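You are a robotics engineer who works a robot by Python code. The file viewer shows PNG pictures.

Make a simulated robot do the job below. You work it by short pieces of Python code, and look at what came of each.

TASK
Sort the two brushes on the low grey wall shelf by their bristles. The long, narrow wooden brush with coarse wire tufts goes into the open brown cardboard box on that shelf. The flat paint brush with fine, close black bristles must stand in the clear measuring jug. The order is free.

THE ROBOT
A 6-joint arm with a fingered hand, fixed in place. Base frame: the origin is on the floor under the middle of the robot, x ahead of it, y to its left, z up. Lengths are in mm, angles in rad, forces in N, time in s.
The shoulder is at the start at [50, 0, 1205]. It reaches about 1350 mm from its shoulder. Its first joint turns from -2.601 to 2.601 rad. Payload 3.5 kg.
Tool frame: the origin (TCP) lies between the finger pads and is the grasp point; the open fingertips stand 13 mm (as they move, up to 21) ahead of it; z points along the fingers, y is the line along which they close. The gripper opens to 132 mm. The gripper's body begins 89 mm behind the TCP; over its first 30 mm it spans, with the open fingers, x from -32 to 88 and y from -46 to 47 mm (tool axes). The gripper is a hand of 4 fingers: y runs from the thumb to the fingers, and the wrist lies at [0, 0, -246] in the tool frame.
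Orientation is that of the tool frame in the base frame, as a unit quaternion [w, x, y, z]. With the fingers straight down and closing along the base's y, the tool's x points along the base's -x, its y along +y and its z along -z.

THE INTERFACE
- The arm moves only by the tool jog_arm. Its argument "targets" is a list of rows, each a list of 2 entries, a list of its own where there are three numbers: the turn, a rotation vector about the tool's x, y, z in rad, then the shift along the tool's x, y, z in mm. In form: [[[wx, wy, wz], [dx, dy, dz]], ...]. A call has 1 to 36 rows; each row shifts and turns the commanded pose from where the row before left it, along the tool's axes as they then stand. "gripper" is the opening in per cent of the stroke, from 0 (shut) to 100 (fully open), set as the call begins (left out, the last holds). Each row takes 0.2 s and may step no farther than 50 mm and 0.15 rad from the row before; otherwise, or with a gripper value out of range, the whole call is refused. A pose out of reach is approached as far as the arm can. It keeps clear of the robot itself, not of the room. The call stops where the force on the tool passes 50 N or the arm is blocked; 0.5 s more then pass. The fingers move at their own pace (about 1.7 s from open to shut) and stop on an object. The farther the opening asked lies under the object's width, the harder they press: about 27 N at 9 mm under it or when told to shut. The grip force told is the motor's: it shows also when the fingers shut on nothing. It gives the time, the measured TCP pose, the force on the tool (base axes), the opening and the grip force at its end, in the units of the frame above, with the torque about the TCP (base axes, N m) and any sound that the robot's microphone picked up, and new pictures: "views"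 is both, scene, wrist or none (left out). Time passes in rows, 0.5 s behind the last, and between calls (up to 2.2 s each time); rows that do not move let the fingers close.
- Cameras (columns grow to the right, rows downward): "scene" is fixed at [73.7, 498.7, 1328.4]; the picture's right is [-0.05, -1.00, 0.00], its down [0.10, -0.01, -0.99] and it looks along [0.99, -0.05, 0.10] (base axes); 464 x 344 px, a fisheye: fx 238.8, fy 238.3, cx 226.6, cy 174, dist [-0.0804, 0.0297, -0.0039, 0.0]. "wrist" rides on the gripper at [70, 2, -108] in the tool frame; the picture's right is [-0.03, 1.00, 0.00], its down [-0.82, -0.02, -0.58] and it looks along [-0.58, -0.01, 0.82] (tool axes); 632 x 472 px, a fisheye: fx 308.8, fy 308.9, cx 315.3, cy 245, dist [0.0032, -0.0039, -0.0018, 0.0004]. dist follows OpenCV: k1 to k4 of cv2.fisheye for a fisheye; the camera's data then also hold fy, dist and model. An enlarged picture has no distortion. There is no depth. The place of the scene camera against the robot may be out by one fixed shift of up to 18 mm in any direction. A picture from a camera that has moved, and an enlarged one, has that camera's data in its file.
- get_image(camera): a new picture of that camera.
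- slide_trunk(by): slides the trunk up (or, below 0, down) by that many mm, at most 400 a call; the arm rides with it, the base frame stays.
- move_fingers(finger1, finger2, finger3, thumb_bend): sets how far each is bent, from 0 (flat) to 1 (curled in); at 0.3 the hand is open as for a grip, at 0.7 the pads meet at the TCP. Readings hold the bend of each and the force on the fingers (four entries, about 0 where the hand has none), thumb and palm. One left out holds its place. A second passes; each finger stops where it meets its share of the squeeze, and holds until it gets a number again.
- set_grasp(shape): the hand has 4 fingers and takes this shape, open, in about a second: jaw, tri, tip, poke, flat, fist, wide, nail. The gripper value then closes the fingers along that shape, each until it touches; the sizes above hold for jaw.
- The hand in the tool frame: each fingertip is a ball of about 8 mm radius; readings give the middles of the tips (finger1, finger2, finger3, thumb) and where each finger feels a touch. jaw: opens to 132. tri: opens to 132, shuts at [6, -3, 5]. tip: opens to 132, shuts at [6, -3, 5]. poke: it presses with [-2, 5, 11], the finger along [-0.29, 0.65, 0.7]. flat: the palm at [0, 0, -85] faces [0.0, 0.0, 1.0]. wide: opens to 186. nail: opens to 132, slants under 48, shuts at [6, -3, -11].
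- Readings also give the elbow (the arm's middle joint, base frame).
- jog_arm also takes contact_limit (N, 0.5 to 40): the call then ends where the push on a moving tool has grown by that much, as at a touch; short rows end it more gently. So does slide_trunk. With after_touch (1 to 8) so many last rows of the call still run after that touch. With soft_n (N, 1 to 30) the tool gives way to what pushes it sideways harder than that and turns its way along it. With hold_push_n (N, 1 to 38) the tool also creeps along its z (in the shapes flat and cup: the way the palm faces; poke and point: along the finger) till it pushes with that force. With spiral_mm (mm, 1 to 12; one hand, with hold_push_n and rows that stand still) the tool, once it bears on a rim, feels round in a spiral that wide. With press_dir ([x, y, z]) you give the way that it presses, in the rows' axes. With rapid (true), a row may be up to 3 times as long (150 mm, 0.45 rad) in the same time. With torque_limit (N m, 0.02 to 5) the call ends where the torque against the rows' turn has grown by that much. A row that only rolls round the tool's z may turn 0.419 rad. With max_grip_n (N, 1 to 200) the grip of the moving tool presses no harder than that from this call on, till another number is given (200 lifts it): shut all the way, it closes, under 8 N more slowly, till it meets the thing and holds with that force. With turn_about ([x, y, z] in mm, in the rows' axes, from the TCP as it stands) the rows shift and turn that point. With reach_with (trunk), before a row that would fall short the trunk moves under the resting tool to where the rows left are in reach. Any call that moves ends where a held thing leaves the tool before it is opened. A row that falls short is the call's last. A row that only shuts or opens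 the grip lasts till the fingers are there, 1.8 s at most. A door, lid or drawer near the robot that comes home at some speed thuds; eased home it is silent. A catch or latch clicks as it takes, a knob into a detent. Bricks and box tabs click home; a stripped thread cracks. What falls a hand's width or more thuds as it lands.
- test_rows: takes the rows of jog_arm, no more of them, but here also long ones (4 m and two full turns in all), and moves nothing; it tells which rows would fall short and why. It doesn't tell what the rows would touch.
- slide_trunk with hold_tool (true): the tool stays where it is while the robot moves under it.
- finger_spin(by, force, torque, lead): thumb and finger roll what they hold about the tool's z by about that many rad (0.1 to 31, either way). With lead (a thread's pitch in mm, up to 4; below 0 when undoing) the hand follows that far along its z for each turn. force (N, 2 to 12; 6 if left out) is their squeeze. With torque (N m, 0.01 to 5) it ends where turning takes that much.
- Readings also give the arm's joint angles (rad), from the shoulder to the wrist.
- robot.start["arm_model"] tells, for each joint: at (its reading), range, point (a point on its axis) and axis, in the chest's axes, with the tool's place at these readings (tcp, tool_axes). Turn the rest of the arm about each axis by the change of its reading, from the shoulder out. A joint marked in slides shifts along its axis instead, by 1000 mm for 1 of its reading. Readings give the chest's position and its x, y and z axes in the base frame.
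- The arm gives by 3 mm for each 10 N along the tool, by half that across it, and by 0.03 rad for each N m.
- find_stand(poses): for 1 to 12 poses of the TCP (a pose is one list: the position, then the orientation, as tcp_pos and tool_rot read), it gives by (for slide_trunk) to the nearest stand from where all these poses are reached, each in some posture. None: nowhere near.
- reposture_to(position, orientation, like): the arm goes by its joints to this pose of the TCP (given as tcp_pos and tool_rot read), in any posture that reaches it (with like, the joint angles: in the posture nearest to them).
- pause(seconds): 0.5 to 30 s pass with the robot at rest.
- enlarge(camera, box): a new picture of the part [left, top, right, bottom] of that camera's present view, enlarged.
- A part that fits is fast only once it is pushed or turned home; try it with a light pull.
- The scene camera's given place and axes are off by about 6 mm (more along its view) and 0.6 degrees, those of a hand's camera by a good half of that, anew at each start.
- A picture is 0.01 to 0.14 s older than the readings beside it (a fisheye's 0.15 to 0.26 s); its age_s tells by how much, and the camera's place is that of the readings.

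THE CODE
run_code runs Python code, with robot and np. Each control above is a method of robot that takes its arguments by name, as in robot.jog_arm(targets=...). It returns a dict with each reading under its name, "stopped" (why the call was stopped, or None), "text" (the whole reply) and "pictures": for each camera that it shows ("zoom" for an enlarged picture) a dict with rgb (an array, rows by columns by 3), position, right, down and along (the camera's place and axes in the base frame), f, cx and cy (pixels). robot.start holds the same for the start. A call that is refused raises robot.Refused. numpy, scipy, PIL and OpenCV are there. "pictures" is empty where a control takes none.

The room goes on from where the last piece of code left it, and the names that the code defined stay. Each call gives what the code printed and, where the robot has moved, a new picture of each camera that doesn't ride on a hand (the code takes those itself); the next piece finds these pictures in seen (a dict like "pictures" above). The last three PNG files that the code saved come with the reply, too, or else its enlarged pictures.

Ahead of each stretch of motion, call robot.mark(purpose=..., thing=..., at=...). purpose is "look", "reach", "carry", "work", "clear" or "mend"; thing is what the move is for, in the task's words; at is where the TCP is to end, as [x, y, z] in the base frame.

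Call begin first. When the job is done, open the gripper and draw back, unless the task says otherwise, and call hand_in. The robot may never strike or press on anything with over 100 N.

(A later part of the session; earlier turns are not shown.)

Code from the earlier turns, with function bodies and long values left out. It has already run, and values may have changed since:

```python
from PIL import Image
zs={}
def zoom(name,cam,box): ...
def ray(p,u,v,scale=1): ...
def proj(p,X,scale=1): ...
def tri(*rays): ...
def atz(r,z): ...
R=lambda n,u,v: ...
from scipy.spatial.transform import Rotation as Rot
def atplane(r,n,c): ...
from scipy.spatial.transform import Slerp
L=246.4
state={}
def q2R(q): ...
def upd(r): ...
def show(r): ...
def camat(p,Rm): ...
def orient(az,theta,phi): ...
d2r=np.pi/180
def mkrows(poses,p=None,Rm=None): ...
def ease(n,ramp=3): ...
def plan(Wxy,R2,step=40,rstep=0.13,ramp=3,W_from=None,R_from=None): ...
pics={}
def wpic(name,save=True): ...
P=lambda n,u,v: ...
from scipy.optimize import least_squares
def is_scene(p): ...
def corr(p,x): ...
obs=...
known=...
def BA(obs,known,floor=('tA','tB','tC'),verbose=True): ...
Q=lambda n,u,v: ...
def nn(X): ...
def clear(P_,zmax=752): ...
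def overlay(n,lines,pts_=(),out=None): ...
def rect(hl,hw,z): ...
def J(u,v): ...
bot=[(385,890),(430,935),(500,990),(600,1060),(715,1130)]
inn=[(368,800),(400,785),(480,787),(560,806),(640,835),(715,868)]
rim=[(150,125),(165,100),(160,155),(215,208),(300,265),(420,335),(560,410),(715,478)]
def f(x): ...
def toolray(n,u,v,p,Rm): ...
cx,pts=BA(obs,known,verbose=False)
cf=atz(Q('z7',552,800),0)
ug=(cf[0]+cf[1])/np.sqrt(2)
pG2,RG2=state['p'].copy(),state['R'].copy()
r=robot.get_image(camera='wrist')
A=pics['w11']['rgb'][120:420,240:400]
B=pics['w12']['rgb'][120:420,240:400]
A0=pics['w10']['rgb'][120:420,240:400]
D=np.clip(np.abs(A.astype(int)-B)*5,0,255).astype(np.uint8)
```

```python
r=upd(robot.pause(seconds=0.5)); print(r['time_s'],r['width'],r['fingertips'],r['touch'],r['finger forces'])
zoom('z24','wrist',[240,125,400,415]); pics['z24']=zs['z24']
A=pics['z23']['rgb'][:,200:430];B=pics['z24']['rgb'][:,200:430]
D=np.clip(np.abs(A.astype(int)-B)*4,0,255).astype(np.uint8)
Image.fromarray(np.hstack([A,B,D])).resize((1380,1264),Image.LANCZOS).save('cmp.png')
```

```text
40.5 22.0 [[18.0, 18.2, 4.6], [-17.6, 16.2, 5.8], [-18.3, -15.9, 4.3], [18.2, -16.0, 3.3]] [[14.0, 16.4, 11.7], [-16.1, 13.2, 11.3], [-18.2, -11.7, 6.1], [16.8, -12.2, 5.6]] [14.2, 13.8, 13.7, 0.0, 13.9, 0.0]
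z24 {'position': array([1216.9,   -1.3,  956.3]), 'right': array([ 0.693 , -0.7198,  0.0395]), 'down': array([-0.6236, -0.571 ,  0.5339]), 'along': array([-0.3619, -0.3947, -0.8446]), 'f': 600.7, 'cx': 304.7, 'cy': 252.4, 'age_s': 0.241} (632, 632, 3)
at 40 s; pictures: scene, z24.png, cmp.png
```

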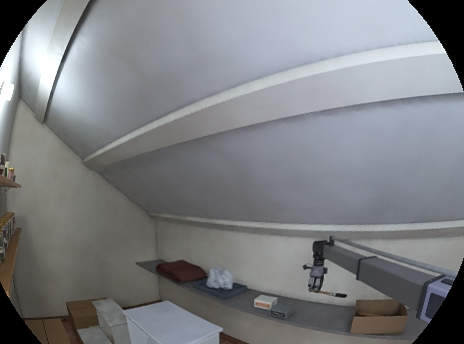

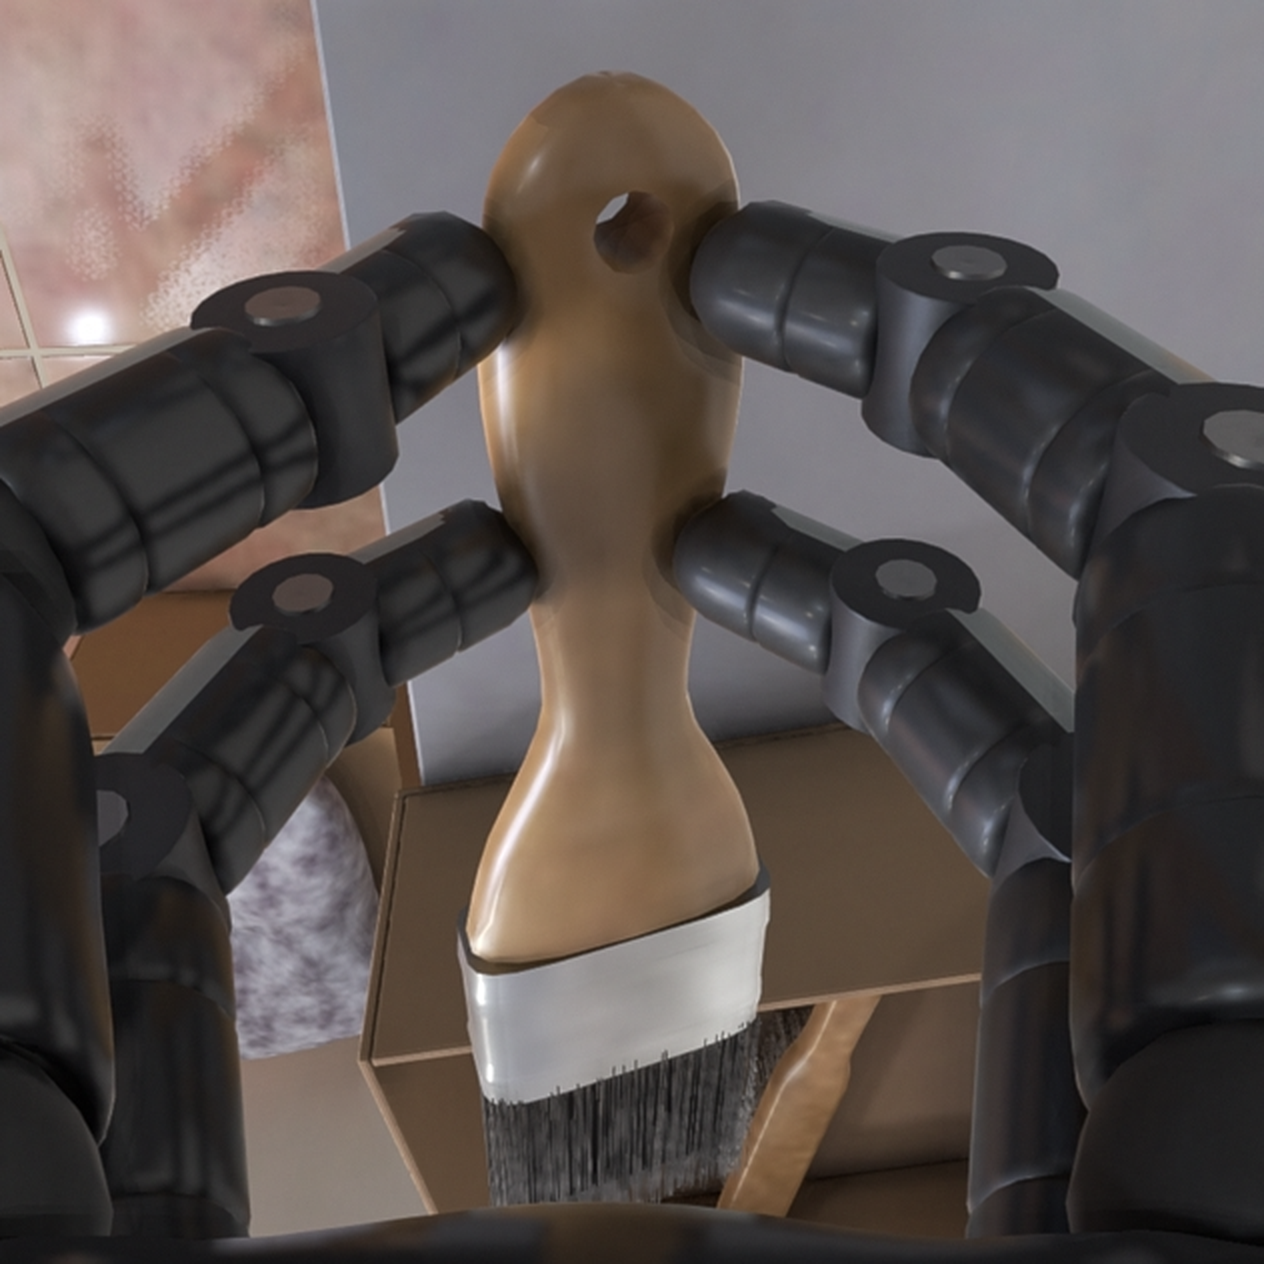

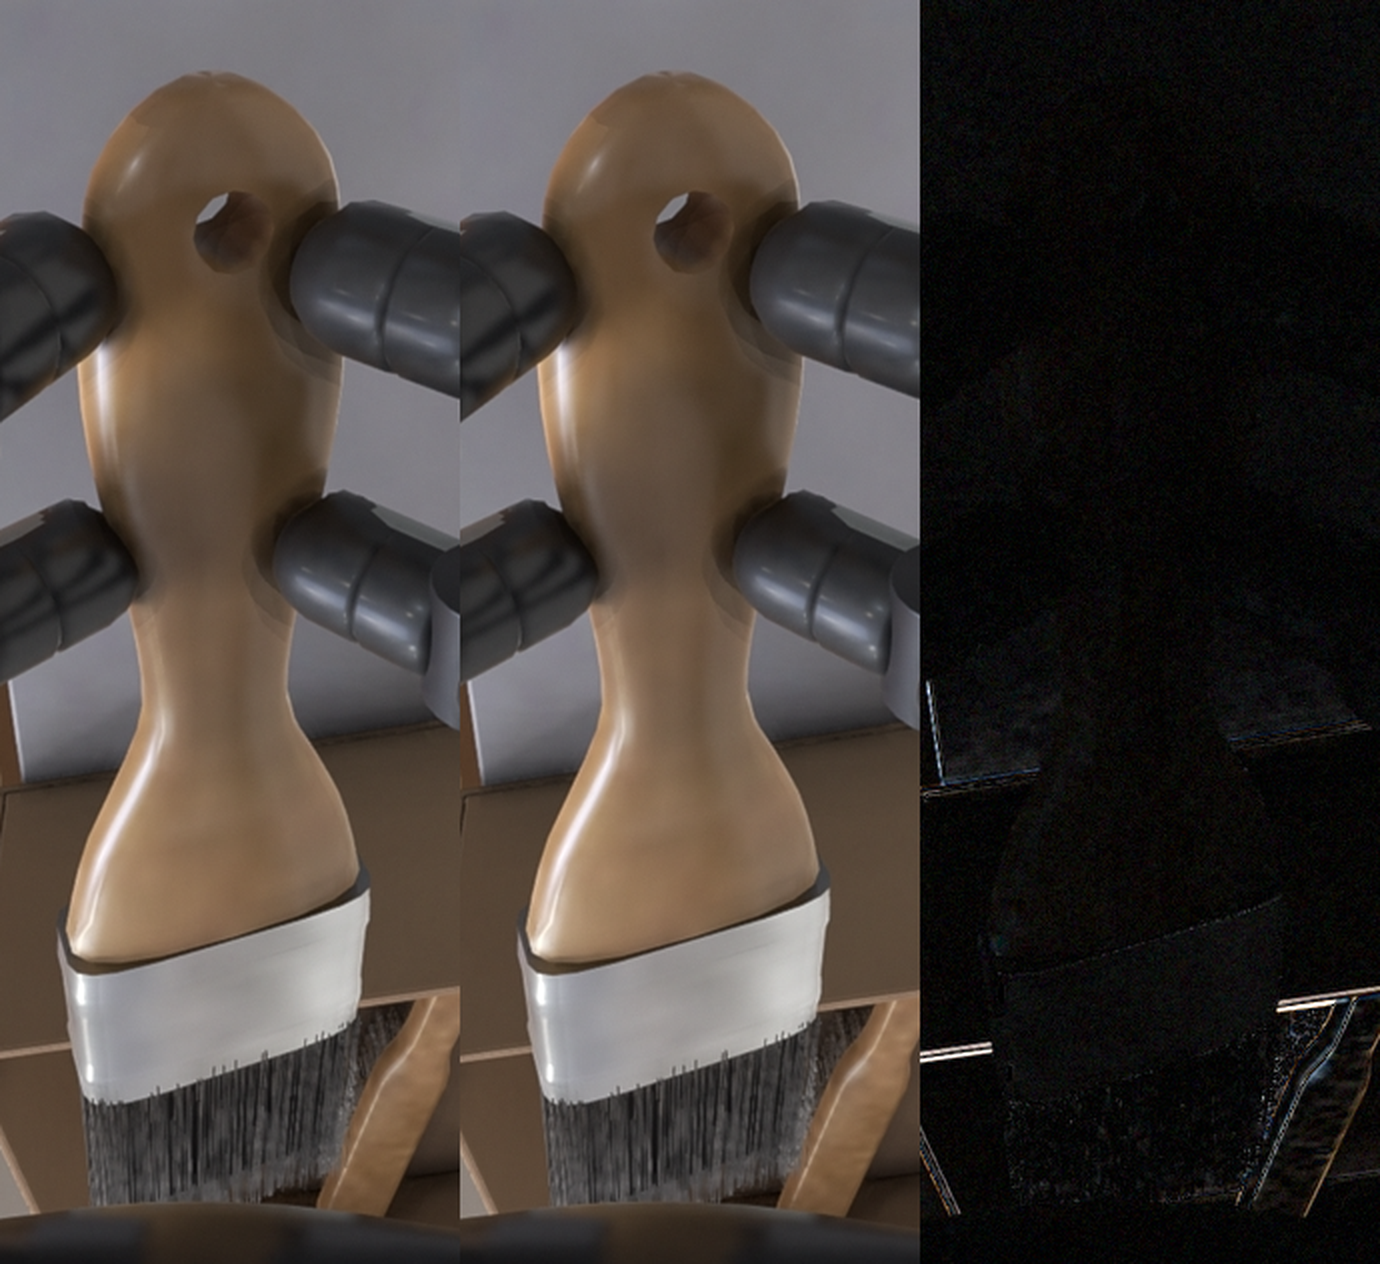

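```python
pL,RL=state['p'].copy(),state['R'].copy()
def tr_(n,u,v): return toolray(n,u,v,pL,RL)
def aty(r,y): o,d=r; return (o+d*(y-o[1])/d[1]).round(1)
print('bristle end',aty(tr_('z22',683,447),0),'ferrule start',aty(tr_('z22',489,380),0),'ferrule end',aty(tr_('z22',560,404),0),'tip',aty(tr_('z22',275,303),0))
# model from the lying pose
mod={k:atz(Q('w9',*q),652) for k,q in dict(hole=(630,350),f1=(638,722),f2=(638,783),fl=(566,721),fr=(710,714)).items()}
mod['tip']=atz(Q('w9',629,274),646); mod['end']=atz(Q('w8',617,620),648); mod['end'][2]=644
print(mod, np.linalg.norm(mod['end'][:2]-mod['tip'][:2]))
M0={k:RG2.T@(v-pG2) for k,v in mod.items()}
M0['fs']=(RG2.T@(np.array([*mod['f1'][:2],644])-pG2)); M0['tipc']=(RG2.T@(np.array([*mod['tip'][:2],644])-pG2))
ob=[('hole','z24',635,232),('f1','z24',632,933),('f2','z24',632,1066),('fl','z24',492,974),('fr','z24',758,899),('tip','z24',612,72),('end','z22',683,447),('fs','z22',489,380),('tipc','z22',275,303)]
def f(x):
    Rr=Rot.from_rotvec(x[:3]).as_matrix()
    return np.concatenate([(proj(corr(pics[n],cx),pL+RL@(Rr@M0[k]+x[3:]),2)-[u,v])/(1 if n=='z22' else 3) for k,n,u,v in ob])
s=least_squares(f,np.zeros(6)); print(np.degrees(s.x[:3]).round(1),s.x[3:].round(1),s.fun.round(1))
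Rr=Rot.from_rotvec(s.x[:3]).as_matrix()
endT=Rr@M0['end']+s.x[3:]; tipT=Rr@M0['tipc']+s.x[3:]
axT=(tipT-endT)/np.linalg.norm(tipT-endT); nrmT=Rr@RG2.T@np.array([0,0,-1.]); nrmT-=axT*(nrmT@axT); nrmT/=np.linalg.norm(nrmT)
print('end',endT.round(1),'tip',tipT.round(1),'axis',axT.round(3),'flat normal',nrmT.round(3))
# jug again, on the felt shelf height
def fj(x,z0):
    o=[]
    for q in bot: o.append(np.linalg.norm(atz(J(*q),z0)[:2]-x[:2])-x[2])
    for q in inn: o.append(np.linalg.norm(atz(J(*q),z0+6)[:2]-x[:2])-(x[2]-2))
    for q in rim:
        oo,d=J(*q); X=oo+d*(x[4]-oo[2])/d[2]; o.append(np.linalg.norm(X[:2]-x[:2])-x[3])
    return np.array(o)
for z0 in (633,636): print(least_squares(fj,[595,-690,55,65,780],args=(z0,)).x.round(1))
```

```text
bristle end [-186.3    0.     8.6] ferrule start [-88.    0.    9.7] ferrule end [-125.5    0.     9. ] tip [37.2  0.   9.2]
{'hole': array([1193.1,  -31.4,  652. ]), 'f1': array([1110.2, -114. ,  652. ]), 'f2': array([1083.2, -140.2,  652. ]), 'fl': array([1095.8,  -97.1,  652. ]), 'fr': array([1127.3, -128.4,  652. ]), 'tip': array([1203.3,  -21.7,  646. ]), 'end': array([1043.5, -180.4,  644. ])} 225.214852973777
[15.7  3.2  1.1] [-2.   1.8  0.7] [-1.5 -2.5 -0.6  2.  -1.5  2.  -0.2 -0.2  1.3 -2.2  0.5 -2.6  0.5  1.1
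  8.7  0.6 -0.3 -3.4]
end [-186.8   -2.1    8.1] tip [38.3  2.7  8.4] axis [1.    0.021 0.001] flat normal [ 0.005 -0.311  0.95 ]
[ 599.3 -686.3   50.6   60.3  777.4]
[ 597.1 -681.2   50.4   60.1  779.8]
at 40 s; pictures: none, as the robot has not moved
```

```python
U=np.array([1,1,0])/np.sqrt(2); N=np.array([1,-1,0])/np.sqrt(2); UP=np.array([0,0,1.])
def jugpose(jc,zb,psi,lean,off):
    d=np.array([np.cos(psi),np.sin(psi),0]); ax=np.cos(lean)*UP+np.sin(lean)*d; nr=np.cos(lean)*d-np.sin(lean)*UP
    Rm=np.column_stack([ax,np.cross(nr,ax),nr])@np.column_stack([axT,np.cross(nrmT,axT),nrmT]).T
    E=np.array([jc[0],jc[1],zb+7*np.sin(lean)])+off*d
    return E-Rm@endT,Rm
Pj,Rj=jugpose([598,-683],641,15*d2r,18*d2r,1); Wj=Pj-L*Rj[:,2]
print(Pj.round(1),Rj.round(2),Wj.round(1),'n,u',Wj@N,Wj@U)
Wm=300*U+850*N
Rm1=Slerp([0,1],Rot.from_matrix([state['R'],Rj]))(0.04).as_matrix()
rows,poses=plan(Wm,Rm1,step=38,ramp=4)
print(len(rows),[(p+Rm_@endT).round().tolist() for p,Rm_ in poses[::4]])
Wm[2]=state['W'][2]
rows2,poses2=plan(Wj,Rj,step=38,rstep=0.1,ramp=4,W_from=Wm,R_from=Rm1)
for p,Rm_ in poses2:
    E=p+Rm_@endT; print('end u,n,z',round(E@U),round(E@N),round(E[2]),'dist jug',round(np.hypot(E[0]-598,E[1]+683)))
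tr=robot.test_rows(targets=rows); print(tr['text'])
if 'every row is in reach' in tr['text']:
    robot.mark(purpose='carry',thing='paint brush',at=Pj.round().tolist())
    r=upd(robot.jog_arm(targets=rows)); show(r); print(r['fingertips'],r['touch'])
    wpic('w13')
```

```text
[ 646.9 -665.4  823.1] [[ 0.3  -0.03  0.95]
 [ 0.1  -0.99 -0.07]
 [ 0.95  0.12 -0.29]] [ 411.8 -649.1  895.1] n,u 750.1255978804539 -167.77007174337413
17 [[1038.0, -184.0, 826.0], [962.0, -259.0, 824.0], [862.0, -358.0, 822.0], [762.0, -457.0, 820.0], [707.0, -511.0, 819.0]]
end u,n,z 136 860 817 dist jug 201
end u,n,z 130 859 812 dist jug 196
end u,n,z 122 857 805 dist jug 188
end u,n,z 110 856 796 dist jug 177
end u,n,z 97 856 789 dist jug 165
end u,n,z 85 857 784 dist jug 153
end u,n,z 73 859 781 dist jug 141
end u,n,z 60 862 781 dist jug 128
end u,n,z 47 866 782 dist jug 114
end u,n,z 33 871 786 dist jug 99
end u,n,z 18 877 792 dist jug 83
end u,n,z 2 883 800 dist jug 66
end u,n,z -15 890 810 dist jug 47
end u,n,z -33 897 820 dist jug 29
end u,n,z -46 902 829 dist jug 14
end u,n,z -55 905 835 dist jug 5
end u,n,z -59 906 838 dist jug 1
would fall short: row 14 (row 14: the arm can't take that pose from this posture; short by 12.0 mm and 0.0 rad; another posture of the arm reaches the last pose; with reach_with the robot looks for a place from which the rows are in reach)
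fingertips at the last pose, as now bent (base frame): [[866.0, -383.0, 845.0], [839.0, -407.0, 842.0], [817.0, -384.0, 841.0], [843.0, -358.0, 845.0]]
at 40 s; pictures: scene
```

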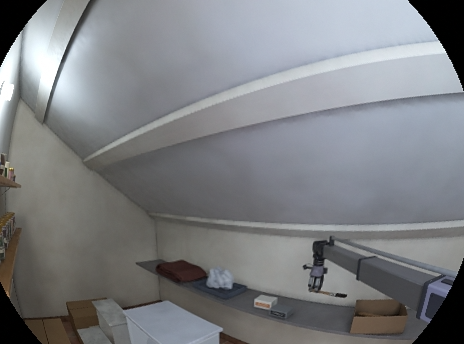

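```python
import re,ast
def tips_of(rows):
    t=robot.test_rows(targets=rows)['text']; return np.array(ast.literal_eval(t.split('(base frame): ')[1].split('\n')[0])),t
def cmdpose():
    ftm=np.array(state['r']['fingertips']).mean(0); cols=[];mids=[]
    for i in range(3):
        e=np.zeros(3); e[i]=1500
        A=tips_of([[[0,0,0],e.tolist()]])[0].mean(0); B=tips_of([[[0,0,0],(-e).tolist()]])[0].mean(0)
        cols.append((A-B)/3000); mids.append((A+B)/2)
    Um,_,Vt=np.linalg.svd(np.column_stack(cols)); Rc=Um@Vt
    return np.mean(mids,0)-Rc@ftm,Rc
pc,Rc=cmdpose()
print(pc.round(1),state['p'],Rot.from_matrix(state['R'].T@Rc).as_rotvec().round(4),(pc-L*Rc[:,2]).round(1),state['W'].round(1))
pe,Re=poses[-1]; print((np.array(state['r']['fingertips'])@Re.T+pe).round())
for k in (8,12,13,14,15): print(k,tips_of(rows[:k])[1])
```

```text
[1173.7  -48.5  845.1] [1174.   -48.5  844.1] [-0.0012 -0.003  -0.0001] [1158.   -50.2 1091. ] [1157.9  -51.  1090. ]
[[ 867. -384.  843.]
 [ 840. -407.  839.]
 [ 817. -384.  838.]
 [ 843. -359.  843.]]
8 every row is in reach
fingertips at the last pose, as now bent (base frame): [[1045.0, -203.0, 843.0], [1018.0, -227.0, 840.0], [996.0, -205.0, 840.0], [1022.0, -179.0, 843.0]]
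12 every row is in reach
fingertips at the last pose, as now bent (base frame): [[946.0, -303.0, 844.0], [919.0, -327.0, 841.0], [896.0, -304.0, 840.0], [923.0, -278.0, 844.0]]
13 every row is in reach
fingertips at the last pose, as now bent (base frame): [[921.0, -328.0, 844.0], [894.0, -352.0, 841.0], [872.0, -329.0, 840.0], [898.0, -303.0, 844.0]]
14 would fall short: row 14 (row 14: the arm can't take that pose from this posture; short by 12.0 mm and 0.0 rad; another posture of the arm reaches the last pose; with reach_with the robot looks for a place from which the rows are in reach)
fingertips at the last pose, as now bent (base frame): [[898.0, -352.0, 845.0], [871.0, -375.0, 841.0], [849.0, -352.0, 840.0], [875.0, -327.0, 845.0]]
15 would fall short: row 14 (row 14: the arm can't take that pose from this posture; short by 12.0 mm and 0.0 rad; another posture of the arm reaches the last pose; with reach_with the robot looks for a place from which the rows are in reach)
fingertips at the last pose, as now bent (base frame): [[881.0, -369.0, 845.0], [854.0, -392.0, 841.0], [832.0, -369.0, 840.0], [858.0, -343.0, 845.0]]
at 40 s; pictures: scene
```

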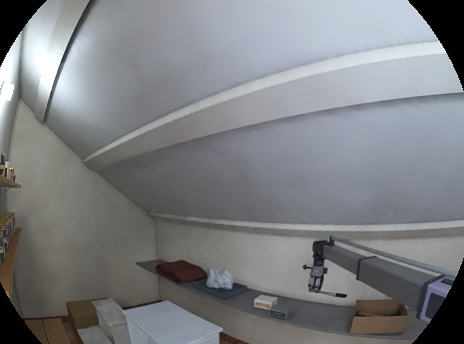

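```python
def plan2(Wxy,R2,pc,Rc,zw,step=38,rstep=0.11,ramp=4,warp=lambda t:t):
    W0=pc-L*Rc[:,2]; Wa=np.array([W0[0],W0[1],zw]); W1=np.array([Wxy[0],Wxy[1],zw]); sl=Slerp([0,1],Rot.from_matrix([Rc,R2]))
    for n in range(1,37):
        poses=[]
        for t in ease(n,ramp):
            t=min(t,1.0); Rm=sl(min(1,warp(t))).as_matrix(); poses.append((Wa+(W1-Wa)*t+L*Rm[:,2],Rm))
        rows=mkrows(poses,pc,Rc)
        if max(np.linalg.norm(r[1]) for r in rows)<=step and max(np.linalg.norm(r[0]) for r in rows)<=rstep: return rows,poses
    raise Exception('too long')
zw=1090.5
Wm=310*U+850*N
rows,poses=plan2(Wm,Rm1,pc,Rc,zw)
print(len(rows),robot.test_rows(targets=rows)['text'])
rows2,poses2=plan2(Wj,Rj,*poses[-1],zw,warp=lambda t:1-(1-t)**1.35)
print(len(rows2))
for p,Rm_ in poses2:
    E=p+Rm_@endT; print('end u,n,z',round(E@U),round(E@N),round(E[2]),'dist jug',round(np.hypot(E[0]-598,E[1]+683)))
print(robot.test_rows(targets=(rows+rows2)[:36])['text'])
```

```text
16 every row is in reach
fingertips at the last pose, as now bent (base frame): [[874.0, -377.0, 843.0], [847.0, -400.0, 840.0], [825.0, -377.0, 839.0], [851.0, -352.0, 843.0]]
19
end u,n,z 147 861 817 dist jug 212
end u,n,z 145 860 811 dist jug 210
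end u,n,z 141 860 803 dist jug 206
end u,n,z 135 860 794 dist jug 201
end u,n,z 129 862 787 dist jug 194
end u,n,z 122 865 783 dist jug 187
end u,n,z 115 869 781 dist jug 178
end u,n,z 105 874 782 dist jug 169
end u,n,z 95 879 784 dist jug 157
end u,n,z 83 884 788 dist jug 145
end u,n,z 69 890 794 dist jug 130
end u,n,z 54 895 801 dist jug 114
end u,n,z 36 899 809 dist jug 96
end u,n,z 17 903 817 dist jug 77
end u,n,z -4 906 825 dist jug 56
end u,n,z -26 908 832 dist jug 34
end u,n,z -43 908 836 dist jug 17
end u,n,z -54 907 838 dist jug 6
end u,n,z -59 906 839 dist jug 1
every row is in reach
fingertips at the last pose, as now bent (base frame): [[657.0, -682.0, 1036.0], [646.0, -684.0, 1002.0], [646.0, -652.0, 998.0], [656.0, -648.0, 1034.0]]
at 40 s; pictures: scene
```

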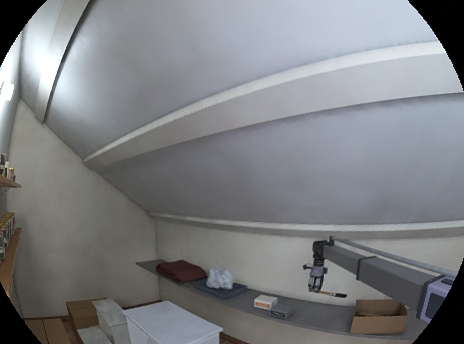

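```python
robot.mark(purpose='carry',thing='paint brush',at=Pj.round().tolist())
r=upd(robot.jog_arm(targets=rows)); show(r); print(r['fingertips'],r['touch'])
wpic('w13')
zoom('z25','wrist',[250,260,420,420]); pics['z25']=zs['z25']
```

```text
{'stopped': None, 'time_s': 44.2, 'tcp_pos': [849.0, -374.8, 845.8], 'tool_rot': [0.009, 0.926, 0.373, 0.053], 'contact_force': [0.4, 0.0, -0.1], 'moment': [0.04, -0.03, 0.01], 'width': 21.8, 'gripper_force': 18.2, 'finger forces': [14.5, 13.6, 13.4, 0.0, 13.3, 0.0], 'joint angles': [0.459, 0.0, 0.19, 0.19, 0.068, -1.487, 0.346], 'chest position': [0.5, 0.2, 1091.6]}
[[18.0, 18.2, 4.6], [-17.6, 16.2, 5.8], [-18.3, -15.9, 4.3], [19.0, -16.6, 3.6]] [[14.2, 15.8, 11.5], [-16.4, 14.0, 11.4], [-18.5, -11.3, 6.3], [16.2, -12.0, 4.8]]
z25 {'position': array([ 889. , -330.9,  959.9]), 'right': array([ 0.671 , -0.7395,  0.0536]), 'down': array([-0.6605, -0.5634,  0.4962]), 'along': array([-0.3367, -0.3682, -0.8666]), 'f': 987.8, 'cx': 238.1, 'cy': -37.0, 'age_s': 0.253} (632, 632, 3)
at 44 s; pictures: scene, w13.png, z25.png
```

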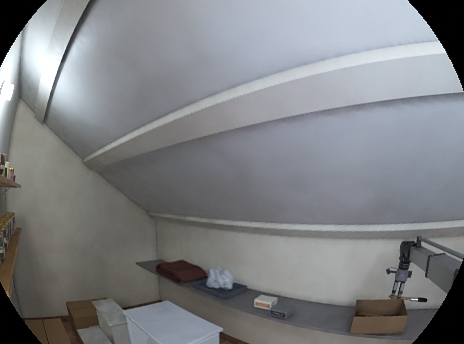

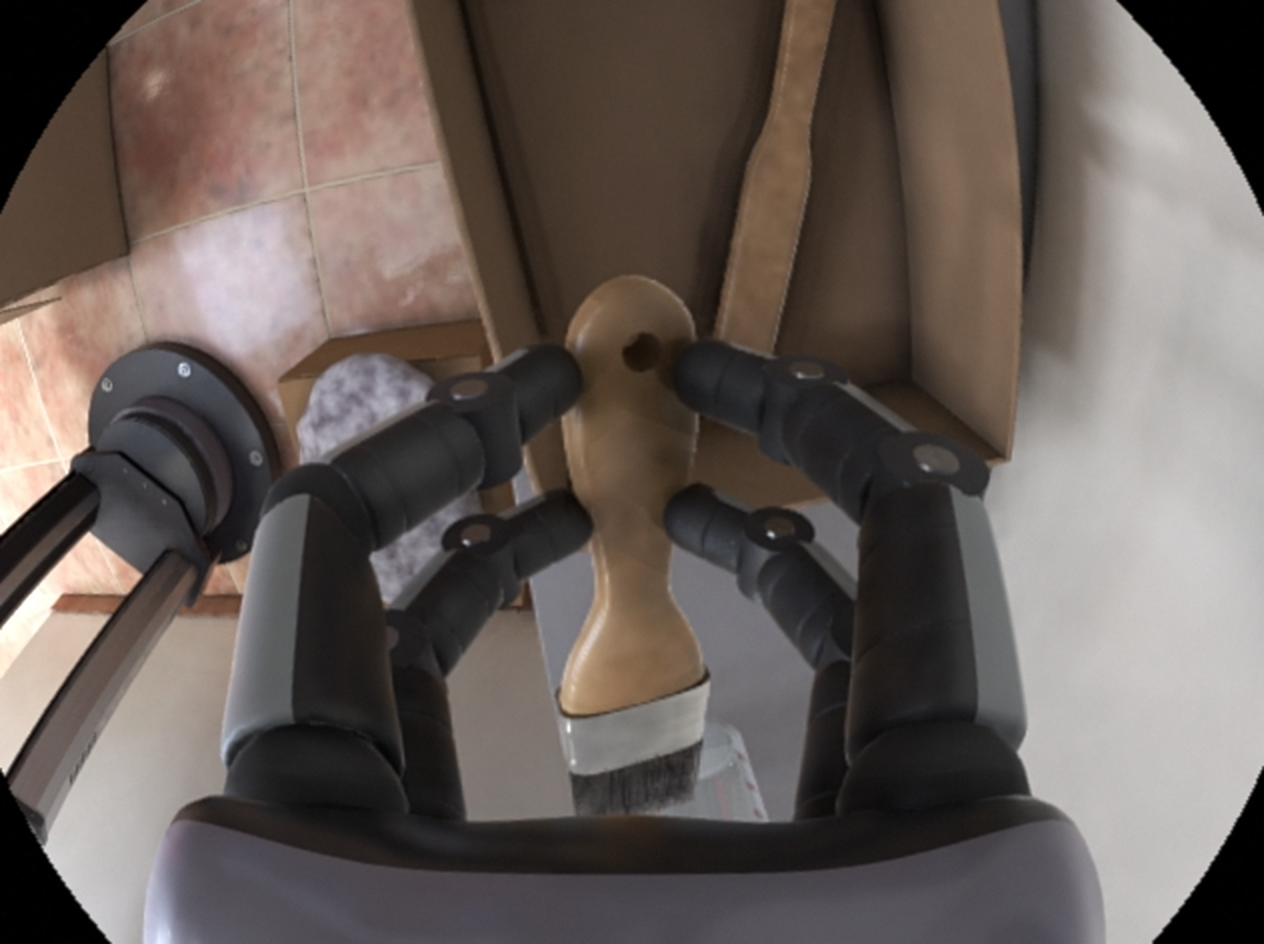

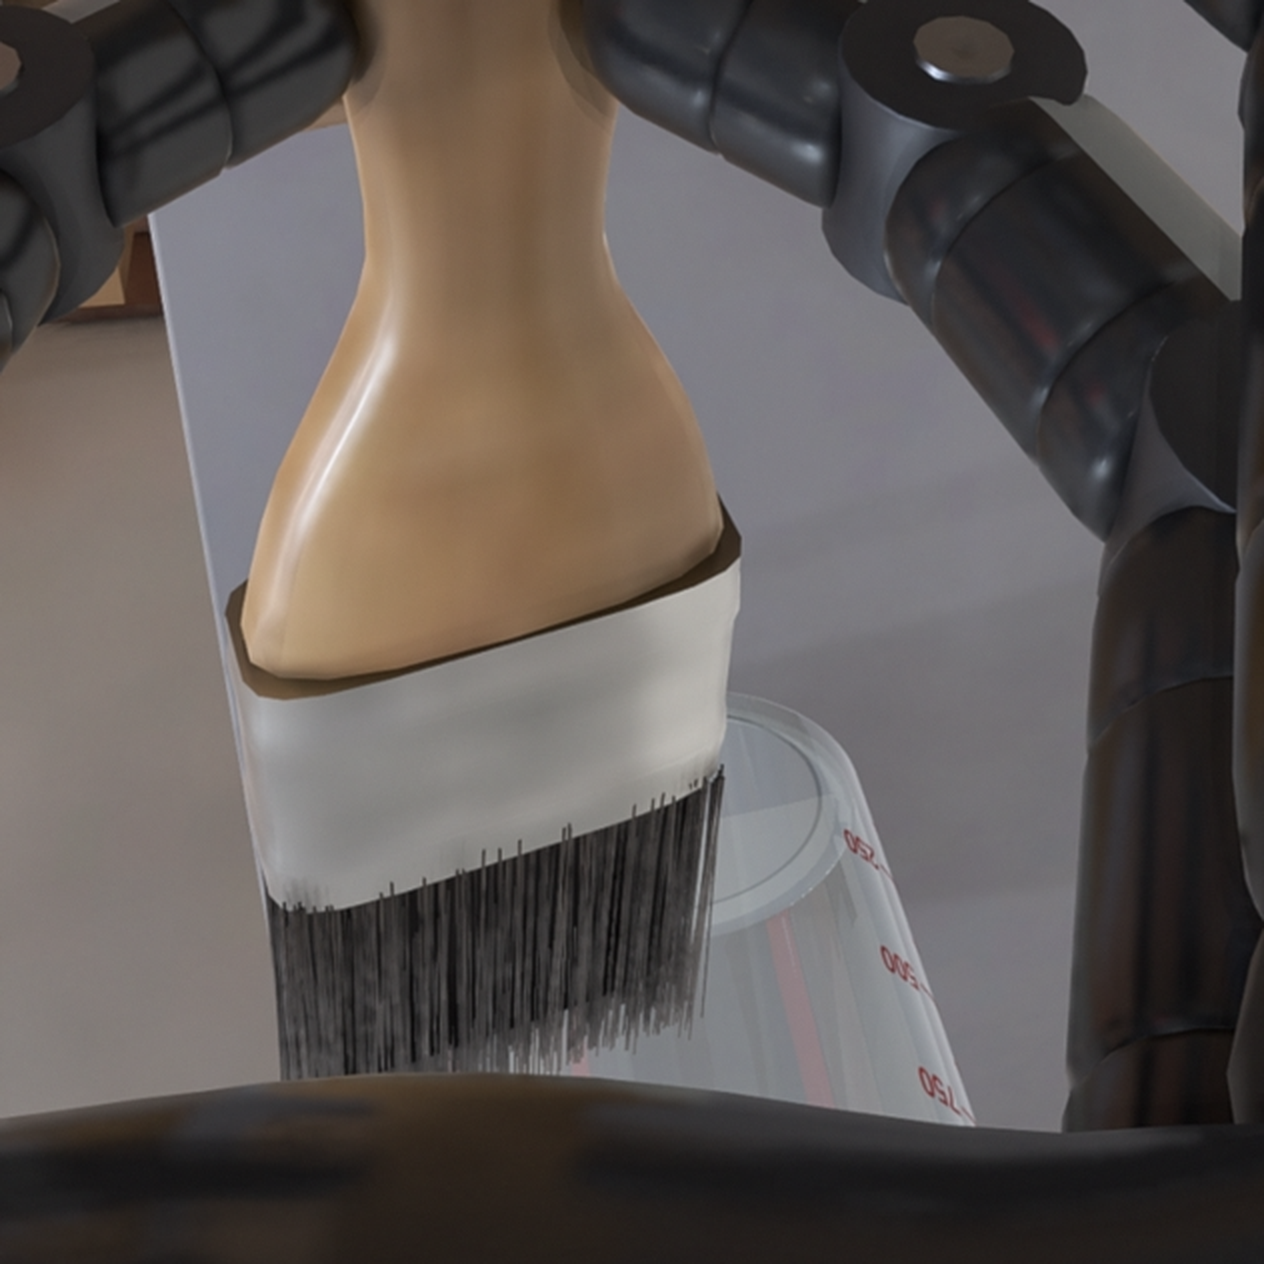

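```python
obs['tA'].append(('w13',305,189)); obs['rimFR'].append(('w13',1011,459))
cx,pts=BA(obs,known,verbose=False); print(cx.round(1))
outer=[(730,692),(770,697),(805,716),(836,740),(853,770)]
ring=[(728,715),(770,728),(803,755),(822,797),(815,835),(790,868),(755,892),(722,903)]
top_in=[(722,933),(770,918),(810,893),(836,862)]
side=[(880,845),(925,980),(974,1122)]
def fj2(x):
    z0=x[5]; o=[]
    for q in bot: o.append(np.linalg.norm(atz(J(*q),z0)[:2]-x[:2])-x[2])
    def az_(r,z): oo,d=r; return (oo+d*(z-oo[2])/d[2])[:2]
    o=[np.linalg.norm(az_(J(*q),z0)-x[:2])-x[2] for q in bot]
    o+=[np.linalg.norm(az_(J(*q),z0+x[6])-x[:2])-(x[2]-2) for q in inn]
    o+=[np.linalg.norm(az_(J(*q),x[4])-x[:2])-x[3] for q in rim]
    o+=[np.linalg.norm(az_(Q('z25',*q),z0+1)-x[:2])-x[2] for q in outer]
    o+=[np.linalg.norm(az_(Q('z25',*q),z0+2)-x[:2])-x[7] for q in ring]
    o+=[np.linalg.norm(az_(Q('z25',*q),z0+x[6])-x[:2])-(x[2]-2) for q in top_in]
    o.append((z0-635)/2); o.append((x[6]-5)/2)
    return np.array(o)
s=least_squares(fj2,[598,-683,50,60,779,635,5,40]); print(s.x.round(1),s.fun.round(1)); jug=s.x
def circ(c,r,z): t=np.linspace(0,2*np.pi,25); return np.column_stack([c[0]+r*np.cos(t),c[1]+r*np.sin(t),np.full(25,z)])
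ls=[circ(jug,jug[2],jug[5]),circ(jug,jug[3],jug[4])]
overlay('z25',ls); overlay('z6',ls)
X=atz(Q('z25',1000,1125),636); print('view limit on the shelf u,n',X@U,X@N)
X=atz(Q('w13',490,608),0); print('end wall u',X@U)
```

```text
[  6.5 -16.4  -5.    3.6   4.6  -3.8   1.4   2.4  -5.1   6.2   1.6   5.3]
[ 598.2 -685.7   49.8   59.5  778.1  633.8    6.1   41.2] [ 0.9  1.3  0.7  0.3 -0.8 -0.4 -1.4 -0.5  0.7  0.9  0.1 -0.5  0.7 -0.2
 -0.1 -0.7 -0.6  1.2  0.2 -1.7  0.1 -0.5  0.2  0.4  0.1  0.4 -0.3 -0.1
  0.2  0.4  0.3 -0.9 -1.4  0.2  0.7  0.2 -0.6  0.5]
view limit on the shelf u,n -216.94036046803282 1007.9100059033048
end wall u -403.75797205751866
at 44 s; pictures: z25_o.png, z6_o.png
```

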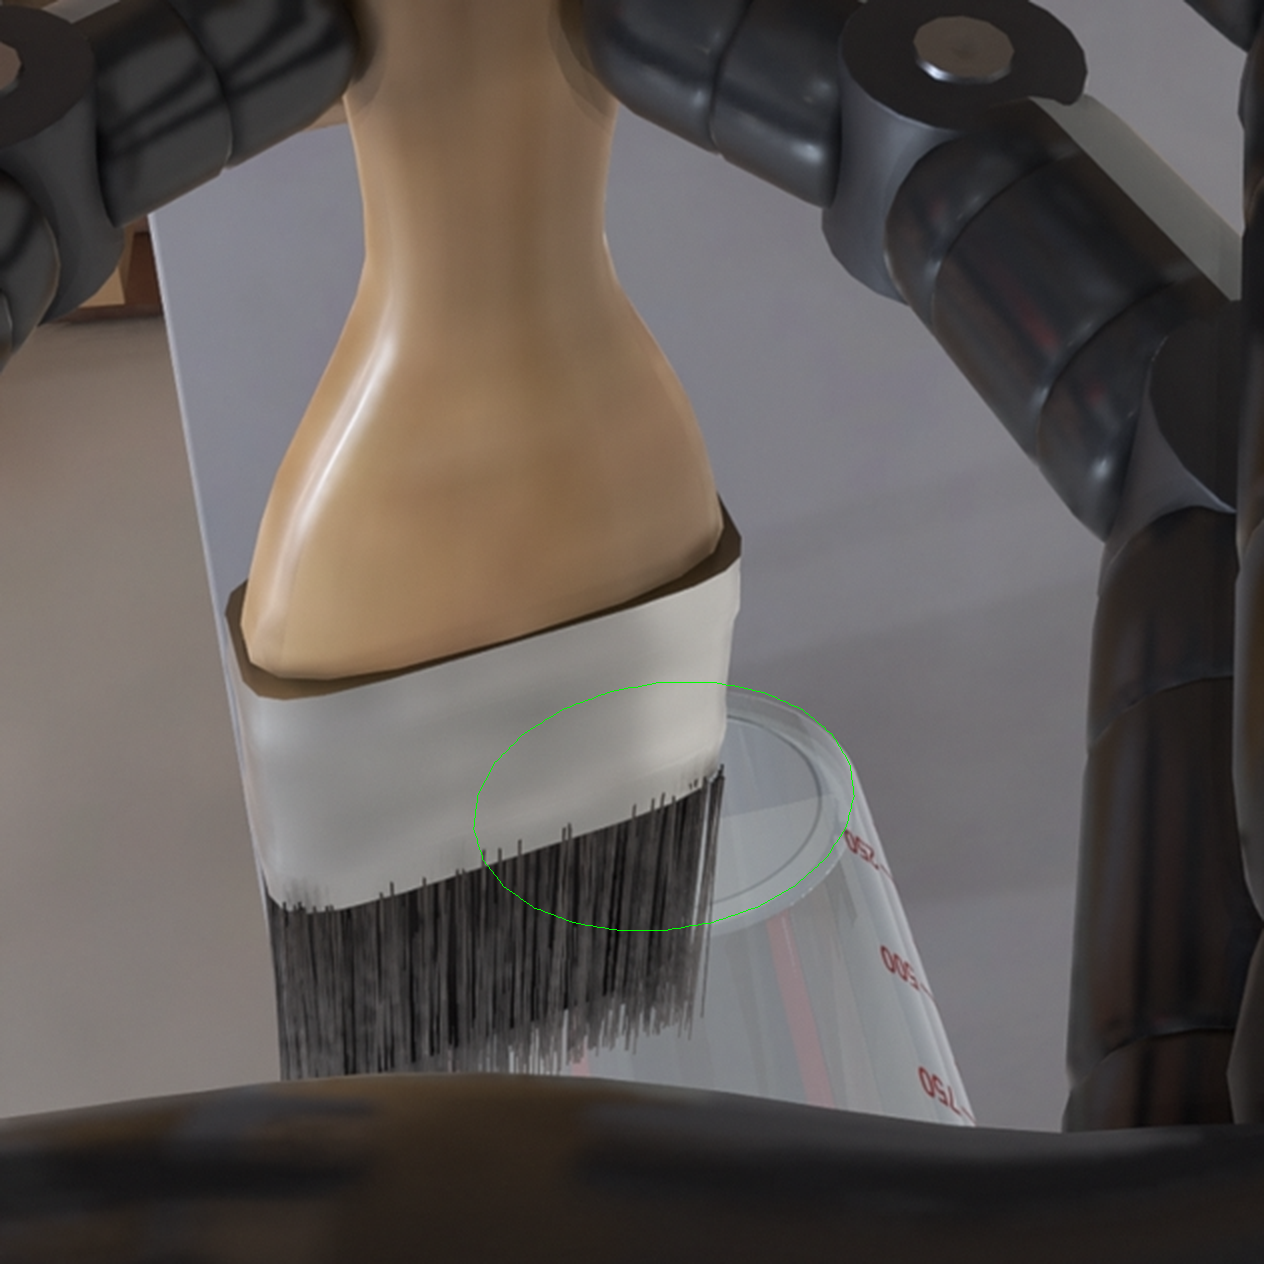

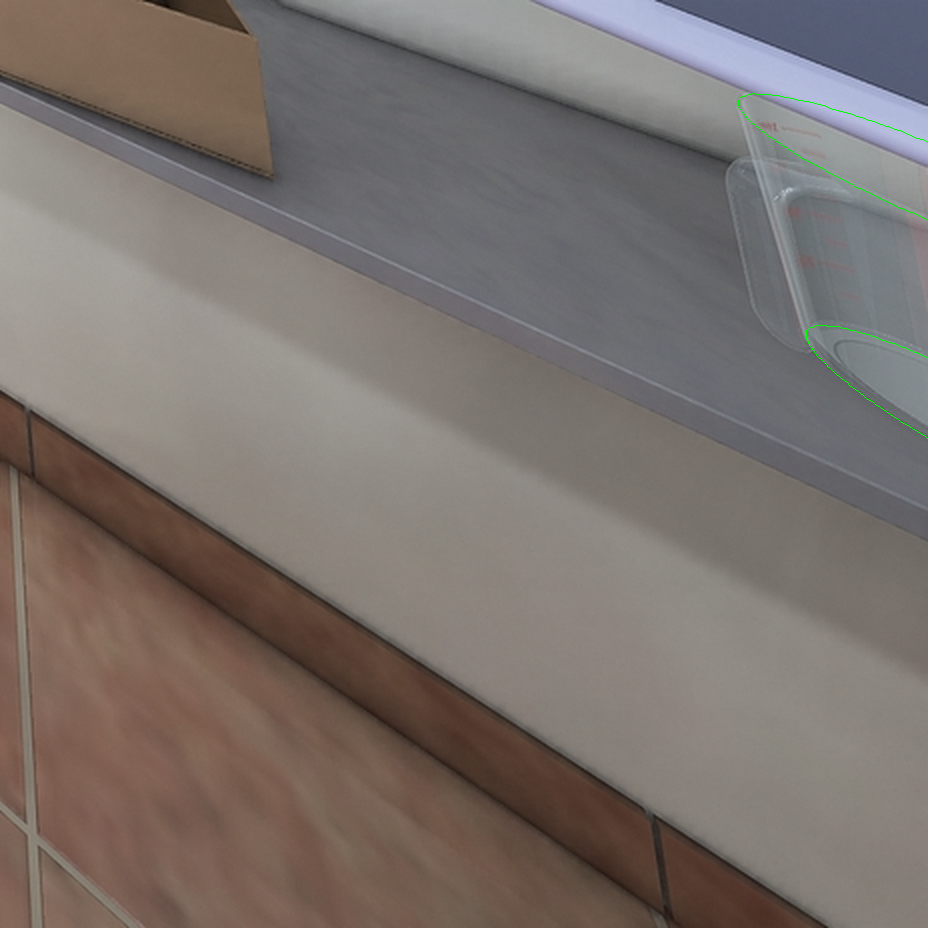

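```python
jc=np.array([598,-685.])
Pj,Rj=jugpose(jc,640,15*d2r,18*d2r,0); Wj=Pj-L*Rj[:,2]
for nm,q in dict(f2=[-28,20,5],f3=[-28,-20,5],f2o=[-30,50,-12],f3o=[-30,-50,-12],k2=[-32,72,-45],k3=[-32,-72,-45],palm=[-35,-46,-85],palm2=[-35,46,-85],blk=[-54,-15,-98],blk2=[-54,15,-98]).items():
    X=Pj+Rj@q; print(nm,'z',X[2].round(),'r',np.hypot(*(X[:2]-jc)).round())
pc,Rc=cmdpose(); print(pc.round(1),state['p'],(pc-L*Rc[:,2]).round(1),state['W'].round(1))
rows2,poses2=plan2(Wj,Rj,pc,Rc,1091.0,warp=lambda t:1-(1-t)**1.35)
print([(round(np.hypot(*((p+R_@endT)[:2]-jc))),round((p+R_@endT)[2])) for p,R_ in poses2])
tr=robot.test_rows(targets=rows2); print(len(rows2),tr['text'])
if 'every row is in reach' in tr['text']:
    robot.mark(purpose='carry',thing='paint brush',at=Pj.round().tolist())
    r=upd(robot.jog_arm(targets=rows2)); show(r); print(r['fingertips'],r['touch'])
    wpic('w14')
    print('end',state['p']+state['R']@endT)
    overlay('w14',ls,[state['p']+state['R']@endT,state['p']+state['R']@tipT])
    zoom('z26','scene',[430,300,464,334]); pics['z26']=zs['z26']
```

```text
f2 z 796.0 r 44.0
f3 z 792.0 r 56.0
f2o z 803.0 r 43.0
f3o z 791.0 r 71.0
k2 z 813.0 r 55.0
k3 z 797.0 r 89.0
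palm z 808.0 r 78.0
palm2 z 819.0 r 52.0
blk z 798.0 r 70.0
blk2 z 801.0 r 62.0
[ 847.8 -376.3  845.6] [ 849.  -374.8  845.8] [ 820.3 -382.1 1090.4] [ 823.1 -380.4 1090.8]
[(214, 817), (211, 812), (208, 804), (202, 795), (195, 788), (188, 783), (179, 782), (169, 782), (158, 785), (145, 789), (130, 795), (114, 802), (96, 809), (77, 817), (55, 825), (34, 832), (17, 837), (5, 839), (0, 839)]
19 every row is in reach
fingertips at the last pose, as now bent (base frame): [[656.0, -684.0, 1037.0], [645.0, -686.0, 1002.0], [645.0, -654.0, 999.0], [656.0, -650.0, 1034.0]]
{'stopped': None, 'time_s': 48.5, 'tcp_pos': [646.1, -666.5, 1019.4], 'tool_rot': [0.055, 0.804, 0.021, 0.592], 'contact_force': [0.1, 0.0, 0.1], 'moment': [-0.02, 0.0, -0.01], 'width': 21.8, 'gripper_force': 18.8, 'finger forces': [14.4, 14.8, 13.8, 0.0, 15.4, 0.1], 'joint angles': [1.065, 0.0, 0.133, 0.133, 1.223, -1.026, 0.066], 'chest position': [0.6, 0.2, 1091.6]}
[[17.7, 16.9, 4.7], [-18.7, 16.7, 4.2], [-18.3, -15.9, 4.3], [19.0, -16.6, 3.6]] [[13.9, 16.4, 12.8], [-15.9, 14.0, 11.6], [-18.0, -11.5, 4.8], [16.4, -11.1, 5.1]]
end [ 598.09904215 -683.37743496  839.42628401]
z26 {'position': array([  73.7,  498.7, 1328.4]), 'right': array([-0.0536, -0.9986,  0.    ]), 'down': array([ 0.1032, -0.0055, -0.9946]), 'along': array([ 0.9932, -0.0533,  0.1033]), 'f': 389.2, 'cx': -370.8, 'cy': -370.8, 'age_s': 0.25} (464, 464, 3)
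at 49 s; pictures: scene, w14.png, w14_o.png, z26.png
```

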